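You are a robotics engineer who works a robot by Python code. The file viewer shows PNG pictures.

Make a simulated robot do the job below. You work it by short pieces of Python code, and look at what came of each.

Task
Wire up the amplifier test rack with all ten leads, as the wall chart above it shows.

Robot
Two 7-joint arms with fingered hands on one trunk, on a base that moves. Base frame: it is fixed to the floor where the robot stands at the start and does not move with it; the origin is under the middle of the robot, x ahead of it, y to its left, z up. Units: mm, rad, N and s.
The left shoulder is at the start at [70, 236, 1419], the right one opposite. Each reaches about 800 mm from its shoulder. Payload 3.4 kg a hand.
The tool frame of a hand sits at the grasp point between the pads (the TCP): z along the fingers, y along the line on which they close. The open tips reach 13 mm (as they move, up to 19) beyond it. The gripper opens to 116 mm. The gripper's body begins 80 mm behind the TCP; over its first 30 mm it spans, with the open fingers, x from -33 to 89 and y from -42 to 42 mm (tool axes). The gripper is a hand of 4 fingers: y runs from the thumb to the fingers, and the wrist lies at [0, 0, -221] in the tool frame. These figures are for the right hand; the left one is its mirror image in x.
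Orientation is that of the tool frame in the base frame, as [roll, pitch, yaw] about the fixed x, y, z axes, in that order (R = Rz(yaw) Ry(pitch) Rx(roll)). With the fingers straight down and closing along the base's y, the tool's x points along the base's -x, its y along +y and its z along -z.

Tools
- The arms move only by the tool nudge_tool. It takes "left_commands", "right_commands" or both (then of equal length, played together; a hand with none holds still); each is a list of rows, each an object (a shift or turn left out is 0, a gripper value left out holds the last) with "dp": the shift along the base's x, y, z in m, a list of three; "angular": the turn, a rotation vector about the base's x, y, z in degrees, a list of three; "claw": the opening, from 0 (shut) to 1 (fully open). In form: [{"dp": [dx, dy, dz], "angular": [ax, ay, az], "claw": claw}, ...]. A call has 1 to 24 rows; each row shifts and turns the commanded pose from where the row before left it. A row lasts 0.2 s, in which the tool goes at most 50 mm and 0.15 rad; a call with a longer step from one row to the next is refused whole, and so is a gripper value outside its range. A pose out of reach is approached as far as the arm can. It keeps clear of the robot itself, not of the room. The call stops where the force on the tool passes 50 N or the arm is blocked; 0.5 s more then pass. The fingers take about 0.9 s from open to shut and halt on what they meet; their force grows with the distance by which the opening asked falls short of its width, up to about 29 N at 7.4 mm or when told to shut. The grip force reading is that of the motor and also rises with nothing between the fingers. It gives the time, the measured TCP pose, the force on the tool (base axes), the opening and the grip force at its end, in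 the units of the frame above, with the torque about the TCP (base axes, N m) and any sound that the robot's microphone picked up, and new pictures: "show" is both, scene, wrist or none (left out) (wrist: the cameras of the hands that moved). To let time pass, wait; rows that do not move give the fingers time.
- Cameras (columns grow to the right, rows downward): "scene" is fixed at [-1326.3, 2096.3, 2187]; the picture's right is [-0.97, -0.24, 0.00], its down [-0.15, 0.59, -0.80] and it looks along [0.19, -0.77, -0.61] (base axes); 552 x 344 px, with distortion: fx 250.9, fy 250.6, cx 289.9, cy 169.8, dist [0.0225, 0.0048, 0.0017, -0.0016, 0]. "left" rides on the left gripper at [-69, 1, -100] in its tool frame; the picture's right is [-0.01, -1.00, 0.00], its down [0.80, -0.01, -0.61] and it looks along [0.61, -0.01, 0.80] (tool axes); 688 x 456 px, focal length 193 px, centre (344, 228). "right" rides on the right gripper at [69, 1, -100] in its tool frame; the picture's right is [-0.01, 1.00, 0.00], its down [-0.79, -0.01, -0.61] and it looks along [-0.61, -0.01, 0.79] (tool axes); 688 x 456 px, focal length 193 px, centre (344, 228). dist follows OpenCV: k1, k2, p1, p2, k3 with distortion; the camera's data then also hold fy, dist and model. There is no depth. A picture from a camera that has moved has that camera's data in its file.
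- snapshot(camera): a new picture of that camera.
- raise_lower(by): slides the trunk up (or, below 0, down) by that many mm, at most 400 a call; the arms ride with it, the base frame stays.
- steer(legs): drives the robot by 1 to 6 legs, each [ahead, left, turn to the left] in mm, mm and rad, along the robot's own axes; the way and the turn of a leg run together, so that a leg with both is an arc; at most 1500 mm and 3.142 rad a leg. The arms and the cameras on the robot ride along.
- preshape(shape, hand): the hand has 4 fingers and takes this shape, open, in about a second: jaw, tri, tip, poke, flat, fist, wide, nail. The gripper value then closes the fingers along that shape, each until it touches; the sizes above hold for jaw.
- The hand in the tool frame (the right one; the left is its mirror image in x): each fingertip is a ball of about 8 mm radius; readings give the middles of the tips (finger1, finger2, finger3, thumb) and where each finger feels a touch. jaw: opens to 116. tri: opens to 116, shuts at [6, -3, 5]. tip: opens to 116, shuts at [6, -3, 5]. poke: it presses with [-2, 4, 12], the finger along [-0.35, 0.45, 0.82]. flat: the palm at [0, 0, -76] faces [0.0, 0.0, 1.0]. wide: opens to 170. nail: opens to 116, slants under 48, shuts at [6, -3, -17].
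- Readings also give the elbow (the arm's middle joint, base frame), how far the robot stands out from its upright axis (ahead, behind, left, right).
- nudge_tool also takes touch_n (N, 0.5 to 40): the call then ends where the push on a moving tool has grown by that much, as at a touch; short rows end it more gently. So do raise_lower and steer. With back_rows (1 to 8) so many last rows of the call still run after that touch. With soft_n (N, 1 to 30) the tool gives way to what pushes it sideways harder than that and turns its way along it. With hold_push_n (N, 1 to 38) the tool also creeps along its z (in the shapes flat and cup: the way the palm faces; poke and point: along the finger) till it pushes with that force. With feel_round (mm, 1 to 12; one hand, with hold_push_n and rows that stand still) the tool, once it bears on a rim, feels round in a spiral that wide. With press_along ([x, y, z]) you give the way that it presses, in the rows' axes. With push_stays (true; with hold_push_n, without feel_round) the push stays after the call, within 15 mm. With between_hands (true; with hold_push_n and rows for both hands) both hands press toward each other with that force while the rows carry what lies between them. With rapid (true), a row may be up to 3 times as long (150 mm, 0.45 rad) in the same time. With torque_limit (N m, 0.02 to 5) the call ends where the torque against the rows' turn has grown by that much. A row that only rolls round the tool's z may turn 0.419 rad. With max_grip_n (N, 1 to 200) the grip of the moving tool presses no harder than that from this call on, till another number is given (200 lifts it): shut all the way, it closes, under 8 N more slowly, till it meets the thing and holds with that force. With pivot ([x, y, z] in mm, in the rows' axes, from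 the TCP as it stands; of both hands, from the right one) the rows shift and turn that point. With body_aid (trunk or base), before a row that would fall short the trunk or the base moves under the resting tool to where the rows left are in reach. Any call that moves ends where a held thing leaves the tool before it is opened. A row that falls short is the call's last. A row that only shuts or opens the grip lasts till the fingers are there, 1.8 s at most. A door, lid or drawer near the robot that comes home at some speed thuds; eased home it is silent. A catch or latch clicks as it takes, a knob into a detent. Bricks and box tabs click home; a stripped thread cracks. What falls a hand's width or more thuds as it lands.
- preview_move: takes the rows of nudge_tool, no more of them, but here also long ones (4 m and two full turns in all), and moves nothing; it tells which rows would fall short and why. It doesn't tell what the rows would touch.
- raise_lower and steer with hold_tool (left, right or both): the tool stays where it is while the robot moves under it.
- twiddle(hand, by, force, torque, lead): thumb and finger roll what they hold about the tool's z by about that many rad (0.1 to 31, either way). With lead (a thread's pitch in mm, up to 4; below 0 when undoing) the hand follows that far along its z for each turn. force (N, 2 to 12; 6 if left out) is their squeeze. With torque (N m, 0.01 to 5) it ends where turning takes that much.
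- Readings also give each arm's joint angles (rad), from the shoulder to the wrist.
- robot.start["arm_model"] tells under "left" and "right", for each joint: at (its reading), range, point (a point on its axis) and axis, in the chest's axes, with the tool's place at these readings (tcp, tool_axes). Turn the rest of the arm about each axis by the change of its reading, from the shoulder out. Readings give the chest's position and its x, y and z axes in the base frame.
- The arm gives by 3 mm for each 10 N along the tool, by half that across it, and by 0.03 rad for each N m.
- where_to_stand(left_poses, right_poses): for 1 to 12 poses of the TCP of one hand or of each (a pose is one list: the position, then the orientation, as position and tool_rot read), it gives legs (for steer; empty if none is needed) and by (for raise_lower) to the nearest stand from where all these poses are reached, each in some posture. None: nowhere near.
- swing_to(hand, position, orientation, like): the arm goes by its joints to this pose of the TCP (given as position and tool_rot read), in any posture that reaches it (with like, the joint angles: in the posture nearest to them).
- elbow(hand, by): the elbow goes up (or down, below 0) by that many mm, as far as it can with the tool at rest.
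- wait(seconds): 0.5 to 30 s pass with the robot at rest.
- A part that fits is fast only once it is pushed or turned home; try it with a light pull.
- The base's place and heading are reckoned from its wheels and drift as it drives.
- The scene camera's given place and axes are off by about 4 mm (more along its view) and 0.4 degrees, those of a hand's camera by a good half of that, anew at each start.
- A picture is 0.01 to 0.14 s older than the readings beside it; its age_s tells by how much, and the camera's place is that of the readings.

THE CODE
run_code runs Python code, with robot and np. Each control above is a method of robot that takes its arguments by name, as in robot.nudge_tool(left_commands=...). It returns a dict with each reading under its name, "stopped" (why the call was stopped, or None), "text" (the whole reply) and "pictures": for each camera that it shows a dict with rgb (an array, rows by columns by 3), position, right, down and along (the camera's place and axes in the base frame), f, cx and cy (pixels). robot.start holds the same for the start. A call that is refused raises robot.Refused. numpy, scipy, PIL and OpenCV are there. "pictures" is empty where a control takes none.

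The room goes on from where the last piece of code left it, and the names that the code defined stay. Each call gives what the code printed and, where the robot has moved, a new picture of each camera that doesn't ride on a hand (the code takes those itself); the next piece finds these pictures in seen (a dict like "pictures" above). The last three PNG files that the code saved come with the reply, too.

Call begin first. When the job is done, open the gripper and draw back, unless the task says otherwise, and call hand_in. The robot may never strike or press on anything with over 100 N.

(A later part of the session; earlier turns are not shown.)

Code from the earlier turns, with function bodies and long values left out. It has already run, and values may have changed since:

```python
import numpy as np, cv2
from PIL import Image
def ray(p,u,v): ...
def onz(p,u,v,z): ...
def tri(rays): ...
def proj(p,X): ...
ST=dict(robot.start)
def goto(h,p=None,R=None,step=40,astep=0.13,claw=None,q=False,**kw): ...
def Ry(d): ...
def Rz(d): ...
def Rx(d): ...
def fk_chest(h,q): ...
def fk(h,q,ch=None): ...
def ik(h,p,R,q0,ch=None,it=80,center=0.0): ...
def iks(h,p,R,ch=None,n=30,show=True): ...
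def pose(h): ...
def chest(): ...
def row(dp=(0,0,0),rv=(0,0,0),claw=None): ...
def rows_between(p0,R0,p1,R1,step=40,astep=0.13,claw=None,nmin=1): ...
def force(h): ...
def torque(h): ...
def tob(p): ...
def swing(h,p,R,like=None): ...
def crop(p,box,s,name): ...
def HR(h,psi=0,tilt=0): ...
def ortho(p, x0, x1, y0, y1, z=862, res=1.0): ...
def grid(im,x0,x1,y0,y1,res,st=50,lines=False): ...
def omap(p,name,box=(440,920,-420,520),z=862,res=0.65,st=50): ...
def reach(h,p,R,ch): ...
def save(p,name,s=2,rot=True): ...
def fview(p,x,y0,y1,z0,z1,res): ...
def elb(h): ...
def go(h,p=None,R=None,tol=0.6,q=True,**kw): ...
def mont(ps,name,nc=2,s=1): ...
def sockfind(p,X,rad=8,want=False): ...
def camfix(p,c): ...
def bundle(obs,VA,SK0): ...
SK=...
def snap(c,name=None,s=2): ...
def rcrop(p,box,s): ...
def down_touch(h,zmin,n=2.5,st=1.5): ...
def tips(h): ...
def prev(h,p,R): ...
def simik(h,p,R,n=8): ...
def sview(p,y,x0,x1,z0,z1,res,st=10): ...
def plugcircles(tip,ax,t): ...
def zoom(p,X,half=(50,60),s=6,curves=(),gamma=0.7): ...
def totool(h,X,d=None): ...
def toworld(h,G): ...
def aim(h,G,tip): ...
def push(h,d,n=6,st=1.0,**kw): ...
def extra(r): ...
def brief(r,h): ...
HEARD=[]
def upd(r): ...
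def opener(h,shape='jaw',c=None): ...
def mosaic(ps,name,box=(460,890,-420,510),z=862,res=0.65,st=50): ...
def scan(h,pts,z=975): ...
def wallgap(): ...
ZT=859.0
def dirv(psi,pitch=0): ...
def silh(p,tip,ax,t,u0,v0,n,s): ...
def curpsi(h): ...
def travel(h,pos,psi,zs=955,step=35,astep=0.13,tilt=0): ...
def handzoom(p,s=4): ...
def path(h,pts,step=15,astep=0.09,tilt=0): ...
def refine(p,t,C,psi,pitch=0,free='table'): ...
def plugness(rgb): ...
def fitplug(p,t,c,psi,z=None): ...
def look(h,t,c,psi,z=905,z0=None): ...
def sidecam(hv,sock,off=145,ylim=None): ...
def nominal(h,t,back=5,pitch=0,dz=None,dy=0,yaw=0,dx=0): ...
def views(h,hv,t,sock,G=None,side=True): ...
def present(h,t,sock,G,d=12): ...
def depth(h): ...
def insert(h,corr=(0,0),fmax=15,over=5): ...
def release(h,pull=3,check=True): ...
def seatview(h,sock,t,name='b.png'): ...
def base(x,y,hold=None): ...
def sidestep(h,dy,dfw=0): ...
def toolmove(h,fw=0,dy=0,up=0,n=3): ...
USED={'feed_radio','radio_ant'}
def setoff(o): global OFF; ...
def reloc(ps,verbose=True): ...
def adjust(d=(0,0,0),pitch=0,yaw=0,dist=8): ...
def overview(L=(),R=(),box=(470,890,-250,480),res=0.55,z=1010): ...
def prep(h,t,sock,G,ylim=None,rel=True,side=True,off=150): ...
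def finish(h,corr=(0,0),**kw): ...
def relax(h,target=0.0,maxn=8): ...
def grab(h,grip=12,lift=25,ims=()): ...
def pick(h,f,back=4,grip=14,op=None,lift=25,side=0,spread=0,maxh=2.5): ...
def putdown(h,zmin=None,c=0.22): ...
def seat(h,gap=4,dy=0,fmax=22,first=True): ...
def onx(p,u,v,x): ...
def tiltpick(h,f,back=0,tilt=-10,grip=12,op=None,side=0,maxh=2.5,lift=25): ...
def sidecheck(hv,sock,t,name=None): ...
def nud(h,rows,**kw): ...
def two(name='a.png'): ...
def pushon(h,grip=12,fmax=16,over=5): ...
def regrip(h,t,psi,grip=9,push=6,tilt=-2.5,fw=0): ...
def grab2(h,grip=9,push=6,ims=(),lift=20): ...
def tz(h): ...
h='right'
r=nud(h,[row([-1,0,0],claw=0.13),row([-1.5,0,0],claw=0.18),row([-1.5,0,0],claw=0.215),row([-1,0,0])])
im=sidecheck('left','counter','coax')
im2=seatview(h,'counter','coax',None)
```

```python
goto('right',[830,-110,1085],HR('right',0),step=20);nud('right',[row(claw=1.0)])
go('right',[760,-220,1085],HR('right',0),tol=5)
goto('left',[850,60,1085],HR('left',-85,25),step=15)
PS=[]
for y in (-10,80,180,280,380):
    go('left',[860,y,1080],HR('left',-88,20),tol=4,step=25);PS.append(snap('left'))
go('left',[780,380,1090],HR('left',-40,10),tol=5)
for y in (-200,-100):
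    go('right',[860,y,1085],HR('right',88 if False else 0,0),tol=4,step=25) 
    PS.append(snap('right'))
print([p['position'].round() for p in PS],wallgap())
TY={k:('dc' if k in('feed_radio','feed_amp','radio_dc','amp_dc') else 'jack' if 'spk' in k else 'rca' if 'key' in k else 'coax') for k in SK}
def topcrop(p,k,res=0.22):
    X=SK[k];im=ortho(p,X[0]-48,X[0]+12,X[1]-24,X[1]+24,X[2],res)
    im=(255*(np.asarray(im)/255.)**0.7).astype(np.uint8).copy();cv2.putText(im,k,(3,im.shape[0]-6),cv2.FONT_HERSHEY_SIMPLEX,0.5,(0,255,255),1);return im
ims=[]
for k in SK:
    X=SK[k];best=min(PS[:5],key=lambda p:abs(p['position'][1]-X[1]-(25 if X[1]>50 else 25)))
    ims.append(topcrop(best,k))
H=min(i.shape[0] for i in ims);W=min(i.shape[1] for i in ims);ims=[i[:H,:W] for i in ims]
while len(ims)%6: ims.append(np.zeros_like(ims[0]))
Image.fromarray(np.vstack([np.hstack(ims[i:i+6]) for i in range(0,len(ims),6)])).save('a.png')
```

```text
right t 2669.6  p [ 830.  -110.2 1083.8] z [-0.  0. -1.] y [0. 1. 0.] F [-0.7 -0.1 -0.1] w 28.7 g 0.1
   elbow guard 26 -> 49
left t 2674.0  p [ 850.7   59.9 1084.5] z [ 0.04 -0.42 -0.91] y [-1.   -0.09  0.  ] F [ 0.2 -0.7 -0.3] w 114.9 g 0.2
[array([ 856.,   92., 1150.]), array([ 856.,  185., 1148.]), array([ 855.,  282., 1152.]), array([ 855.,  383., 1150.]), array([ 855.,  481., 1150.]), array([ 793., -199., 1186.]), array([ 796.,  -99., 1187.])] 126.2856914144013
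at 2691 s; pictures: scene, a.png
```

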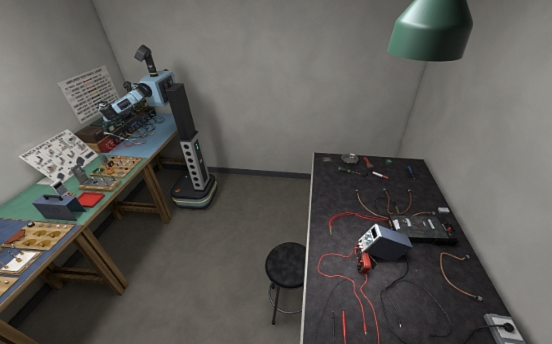

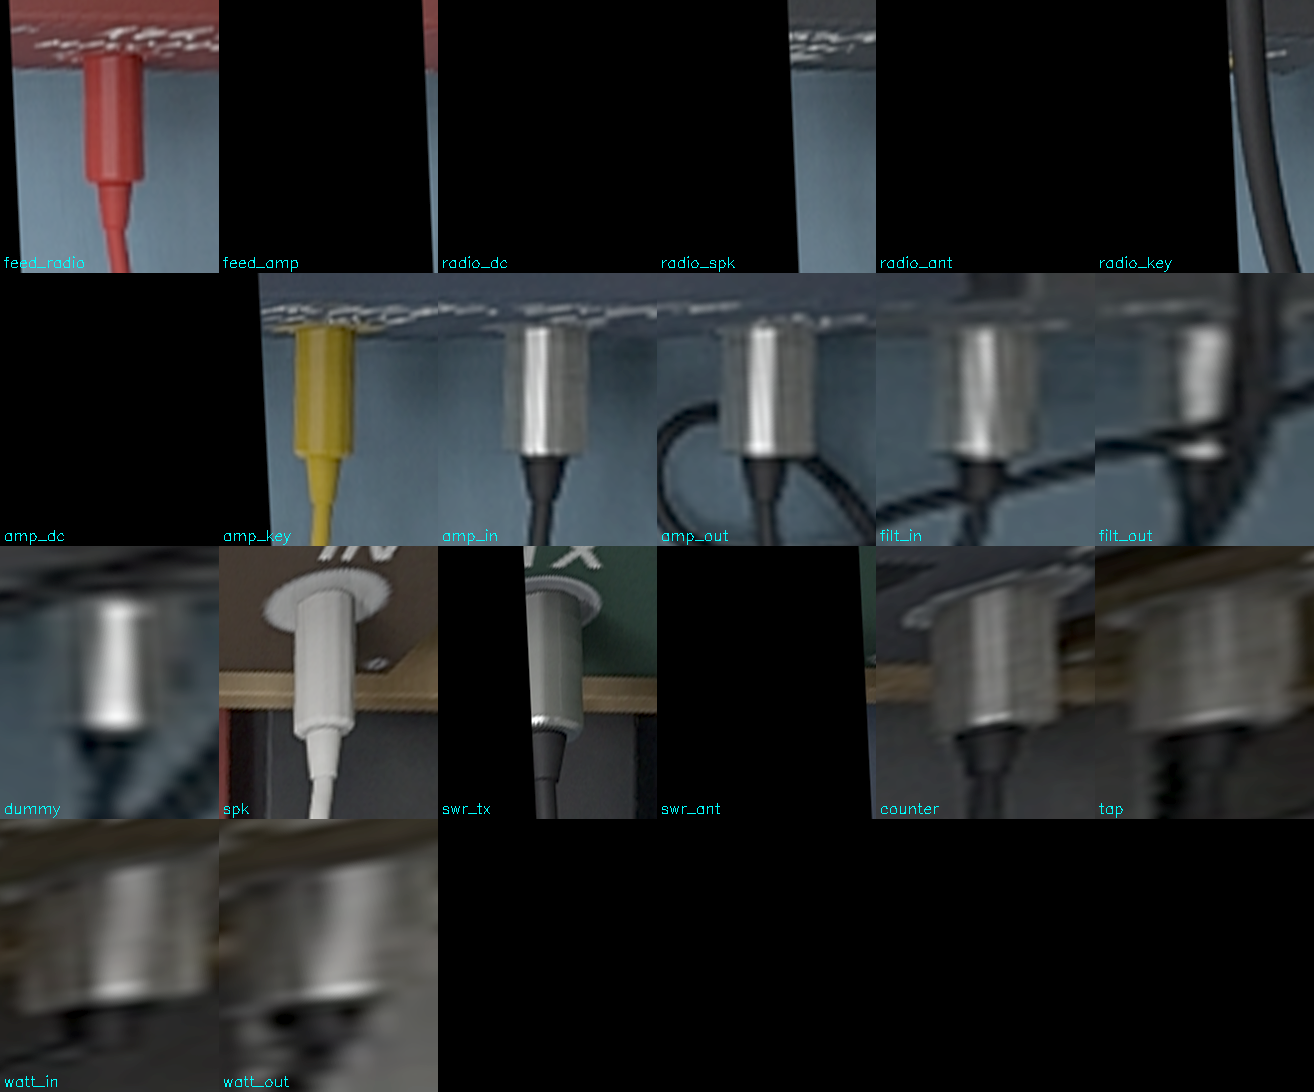

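```python
go('right',[830,-130,1090],HR('right',-45,5),tol=4,step=25)
for y in (-130,-220):
    go('right',[862,y,1080],HR('right',-88,15),tol=4,step=25);PS.append(snap('right'))
print([p['position'].round() for p in PS[7:]],wallgap())
C=PS[:5]+PS[7:]
ims=[]
for k in SK:
    X=SK[k];c=[p for p in C if p['position'][1]-X[1]>(52 if X[2]<950 else 45)];best=min(c,key=lambda p:p['position'][1]-X[1])
    ims.append(topcrop(best,k))
H=min(i.shape[0] for i in ims);W=min(i.shape[1] for i in ims);ims=[i[:H,:W] for i in ims]
while len(ims)%6: ims.append(np.zeros_like(ims[0]))
Image.fromarray(np.vstack([np.hstack(ims[i:i+6]) for i in range(0,len(ims),6)])).save('a.png')
```

```text
[array([ 860.,  -41., 1161.]), array([ 862., -131., 1161.])] 105.18267466703219
at 2697 s; pictures: scene, a.png
```

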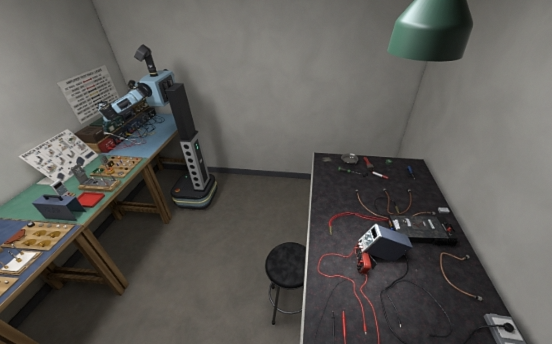

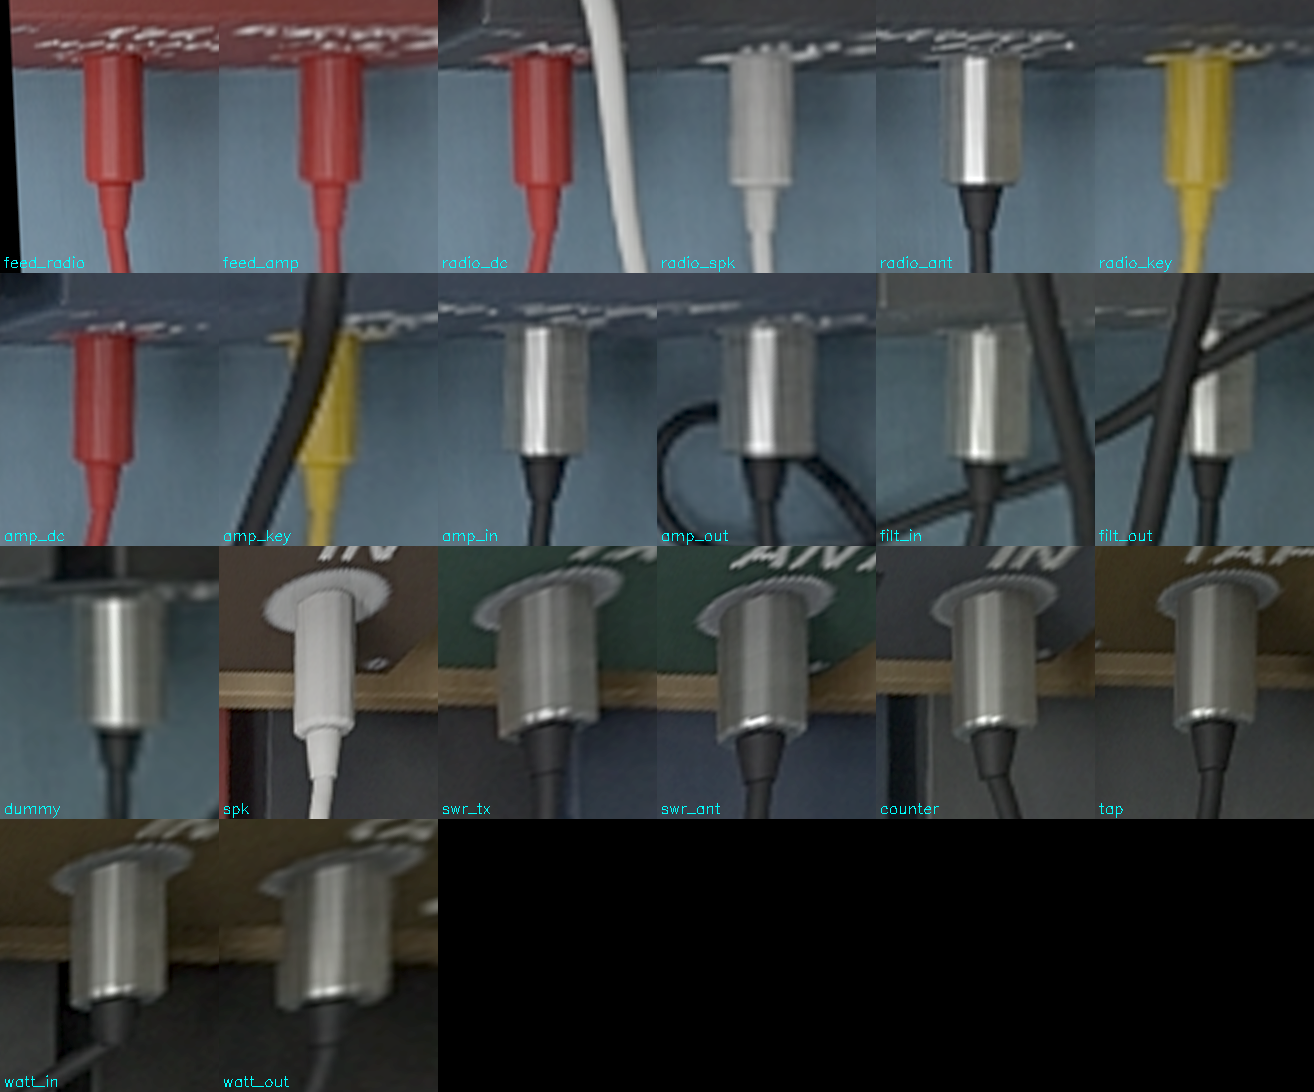

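```python
go('right',[760,-200,1090],HR('right',-45,5),tol=5,step=25);go('right',[680,-220,1080],HR('right',0,0),tol=5,step=25);print(wallgap(),elb('right').round())
go('left',[760,200,1130],HR('left',0,10),tol=5,step=25)
base(260,140,hold='both');print(wallgap(),elb('right').round())
go('left',[720,60,1130],HR('left',0,30),tol=5,step=25);p1=snap('left')
R=HR('left',0,85);P=[790,60,1330]
if prev('left',P,R): go('left',P,R,tol=5,step=25)
p2=snap('left')
Image.fromarray(cv2.resize(np.ascontiguousarray(p1['rgb'][::-1,::-1]),(1376,912),interpolation=cv2.INTER_CUBIC)).save('a.png')
Image.fromarray(cv2.resize(np.ascontiguousarray(p2['rgb'][::-1,::-1]),(1376,912),interpolation=cv2.INTER_CUBIC)).save('b.png')
```

```text
elbow guard 29 -> 57
   elbow guard 13 -> 39
   elbow guard 12 -> 29
   elbow guard 13 -> 30
29.730575231689954 [ 390. -309. 1246.]
base [260.1 138.6   0. ] None L [ 762.  196. 1132.] R [ 679. -222. 1079.]
39.882790188748004 [ 389. -298. 1242.]
every row is in reach
at 2715 s; pictures: scene, a.png, b.png
```

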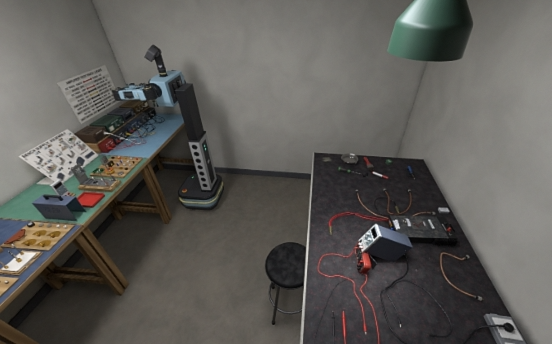

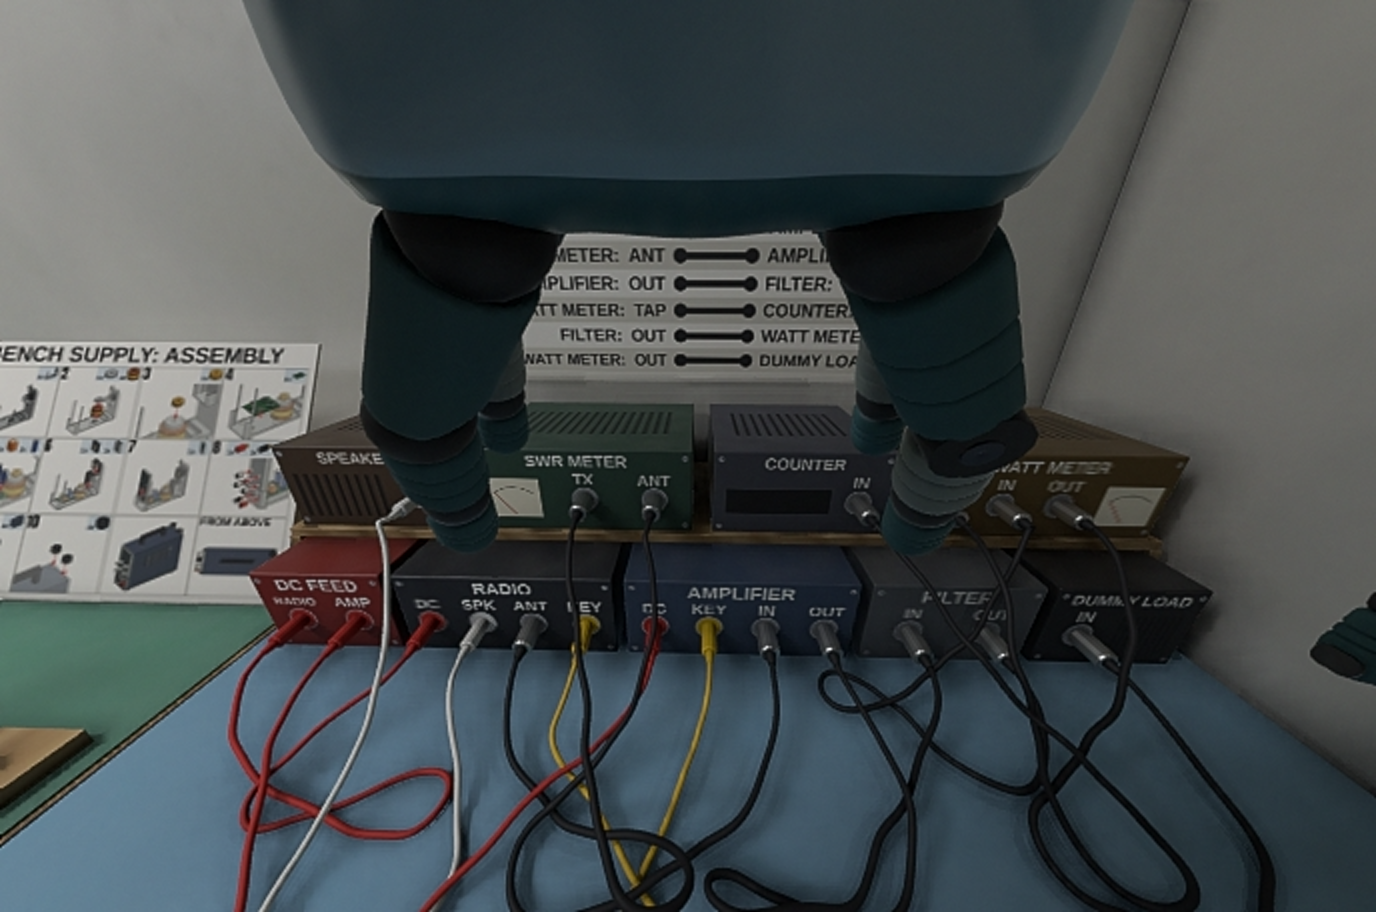

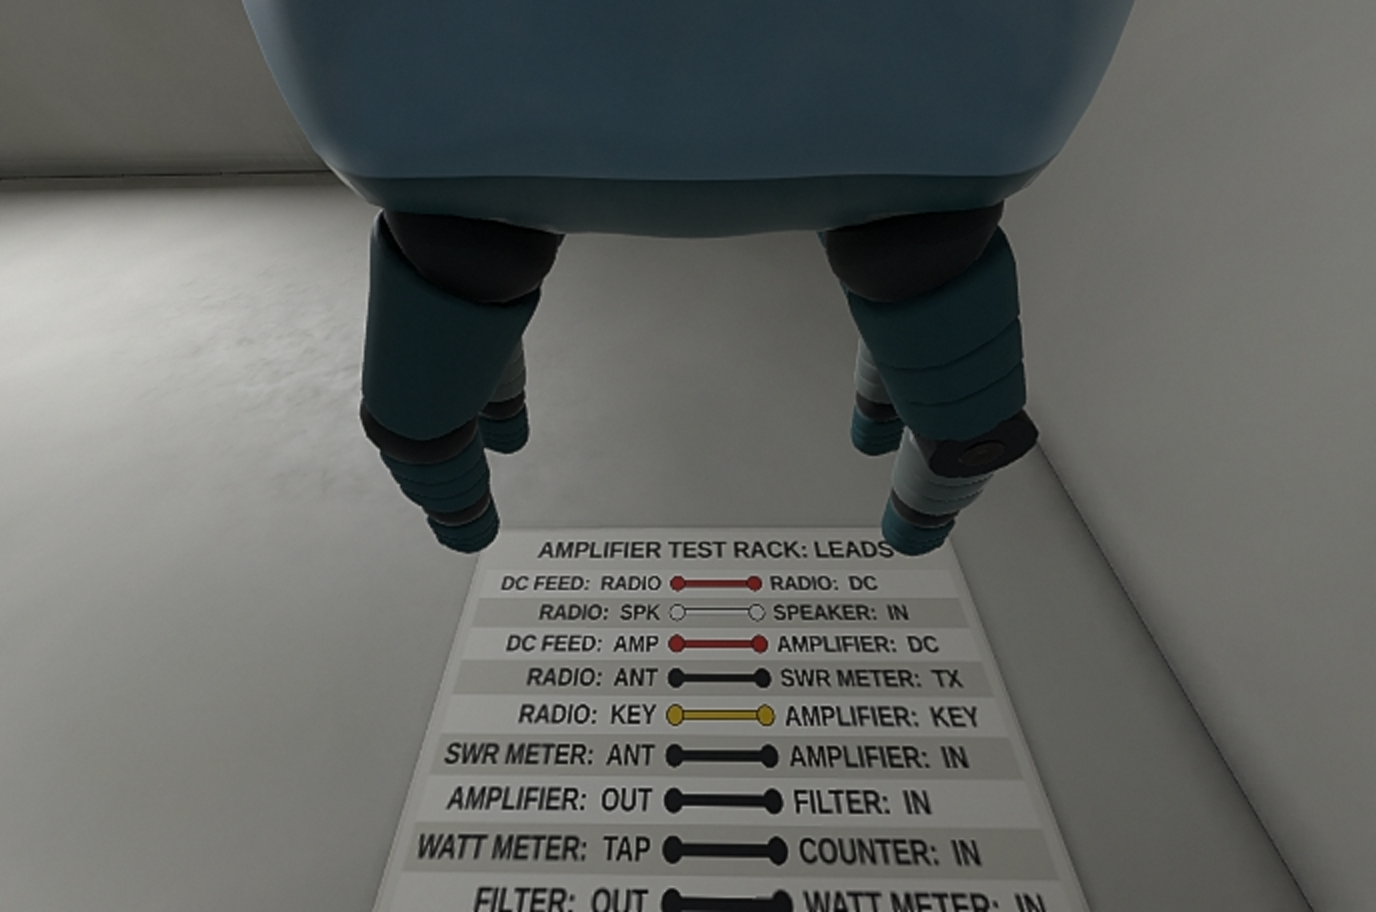

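```python
upd(robot.elbow(hand='right',by=-50));print(wallgap())
go('left',[740,150,1180],HR('left',0,20),tol=5,step=25)
go('left',[720,190,1150],HR('left',0,-5),tol=5,step=25);p1=snap('left')
go('right',[720,-150,1130],HR('right',0,-5),tol=5,step=20);p2=snap('right');print(wallgap())
def cr(p): return cv2.resize(np.ascontiguousarray(p['rgb'][::-1,::-1][150:400,140:550]),(1435,875),interpolation=cv2.INTER_CUBIC)
go('left',[810,190,1130],HR('left',0,-12),tol=5,step=25);p1=snap('left')
go('right',[810,-160,1120],HR('right',0,-12),tol=5,step=20);p2=snap('right');print(wallgap())
omap(p1,'a.png',(580,900,-80,470),ZT+10,0.4);omap(p2,'b.png',(580,900,-400,100),ZT+10,0.4)
```

```text
102.8804763254758
65.89387658834323
116.69823520543389
at 2726 s; pictures: scene, a.png, b.png
```

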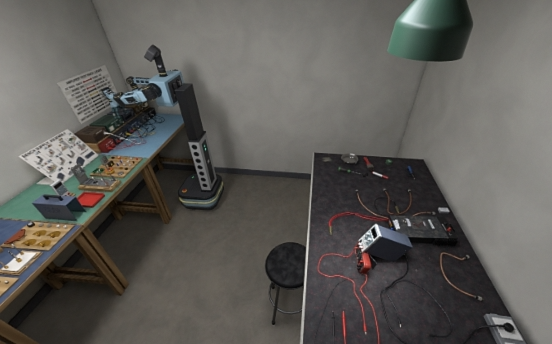

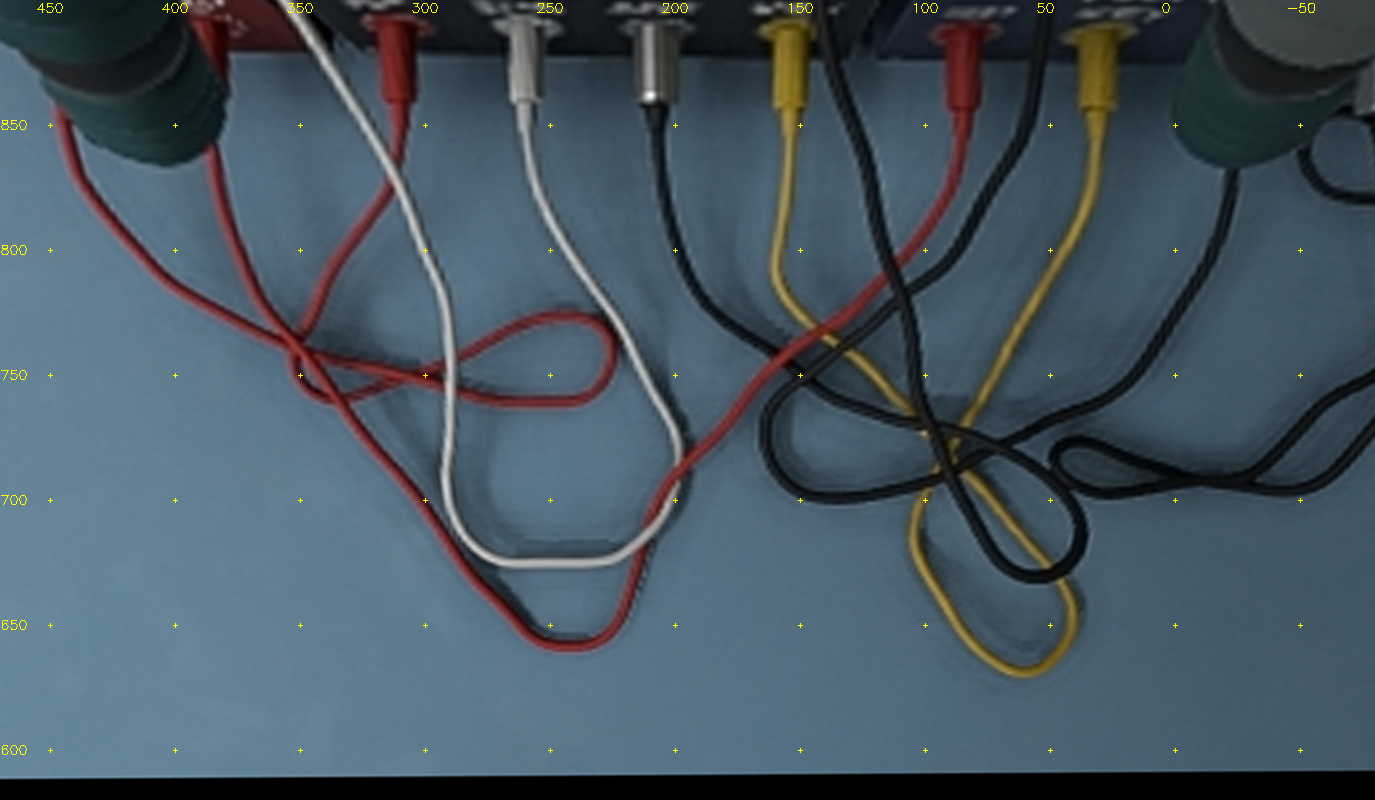

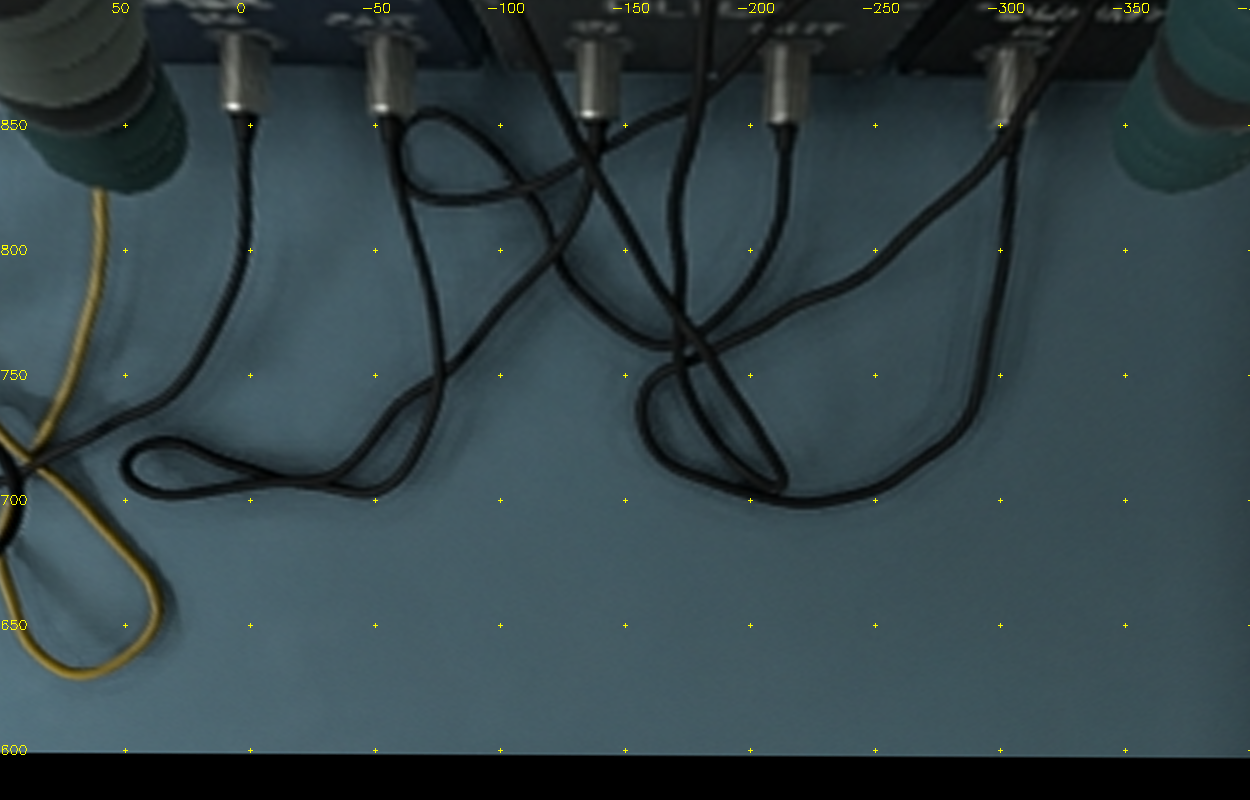

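```python
go('left',[760,280,1130],HR('left',0,15),tol=5,step=25);go('right',[780,-120,1120],HR('right',0,15),tol=5,step=20);print(wallgap())
n0=len(HEARD)
base(40,140)
upd(robot.wait(seconds=5));print(ST['left_width'],ST['right_width'],force('left'),force('right'),HEARD[n0:],len(USED))
print(HEARD)
p=snap('right');Image.fromarray(cv2.resize(np.ascontiguousarray(p['rgb'][::-1,::-1]),(1376,912),interpolation=cv2.INTER_CUBIC)).save('a.png')
```

```text
elbow guard 41 -> 56
55.524346362185725
base [ 49.7 139.2   0. ] None L [ 544.  284. 1129.] R [ 567. -119. 1121.]
114.9 115.3 [-0.26 -0.37  0.2 ] [-0.35 -0.35  1.4 ] [] 20
[(405.2, 'snap'), (525.5, 'snap'), (726.0, 'snap'), (823.5, 'snap'), (969.2, 'snap'), (1068.5, 'snap'), (1203.3, 'snap'), (1287.3, 'snap'), (1390.0, 'snap'), (1507.9, 'snap'), (1712.0, 'snap'), (1932.4, 'snap'), (2042.1, 'snap'), (2116.6, 'snap'), (2163.6, 'thud'), (2261.3, 'snap'), (2357.3, 'snap'), (2430.8, 'snap'), (2546.8, 'snap'), (2660.1, 'snap')]
at 2737 s; pictures: scene, a.png
```

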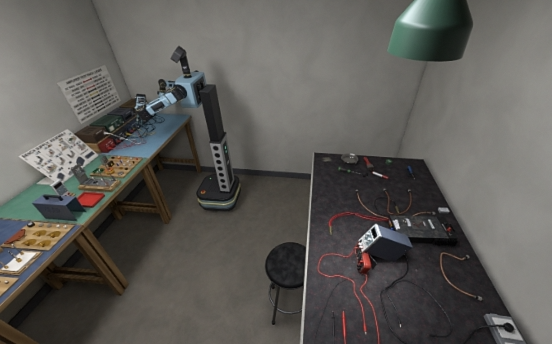

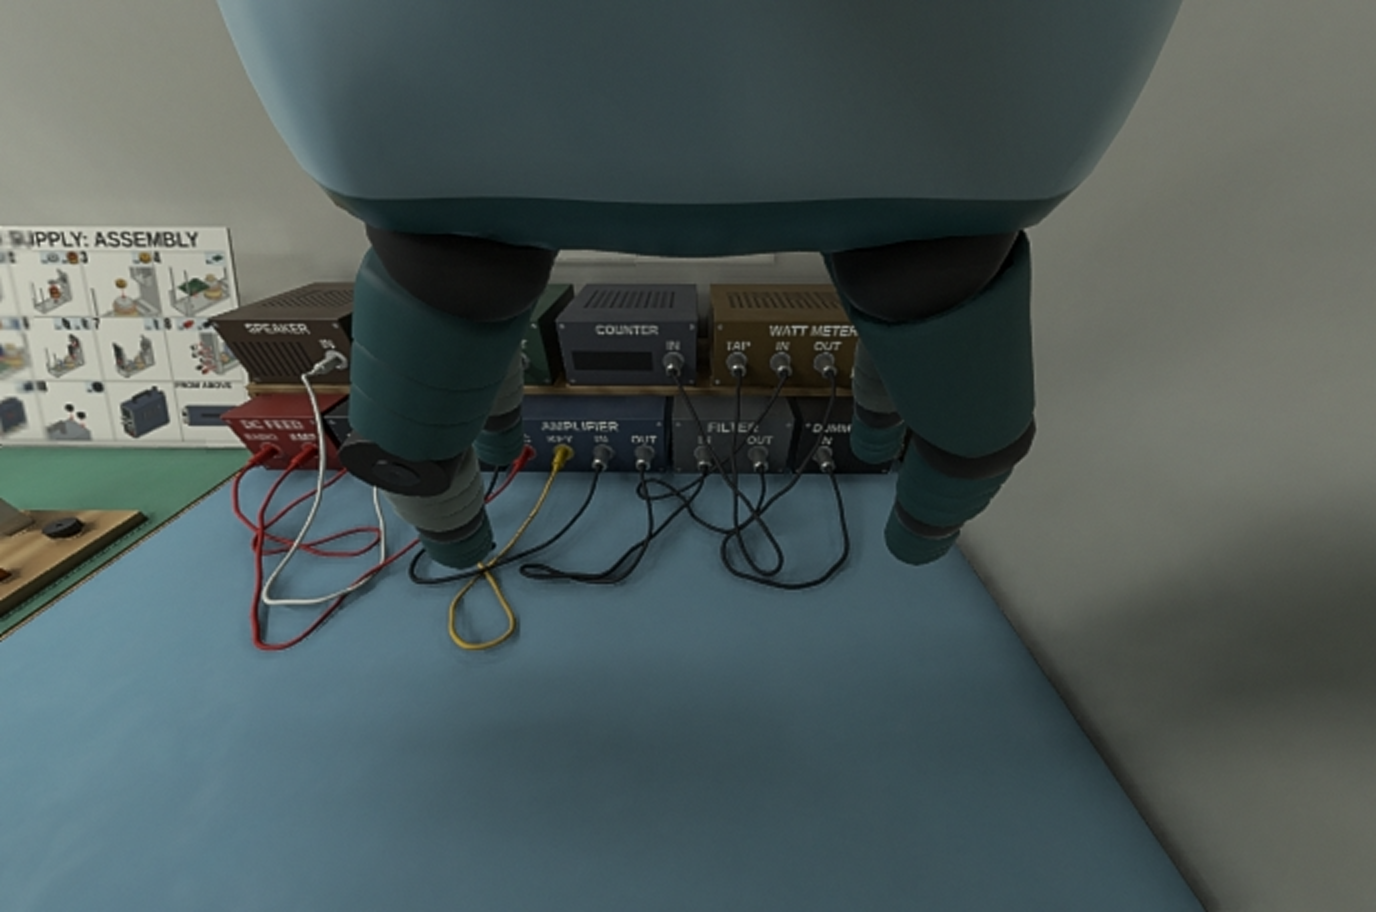

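Request:
hand_in()

```text
Handed in.
```

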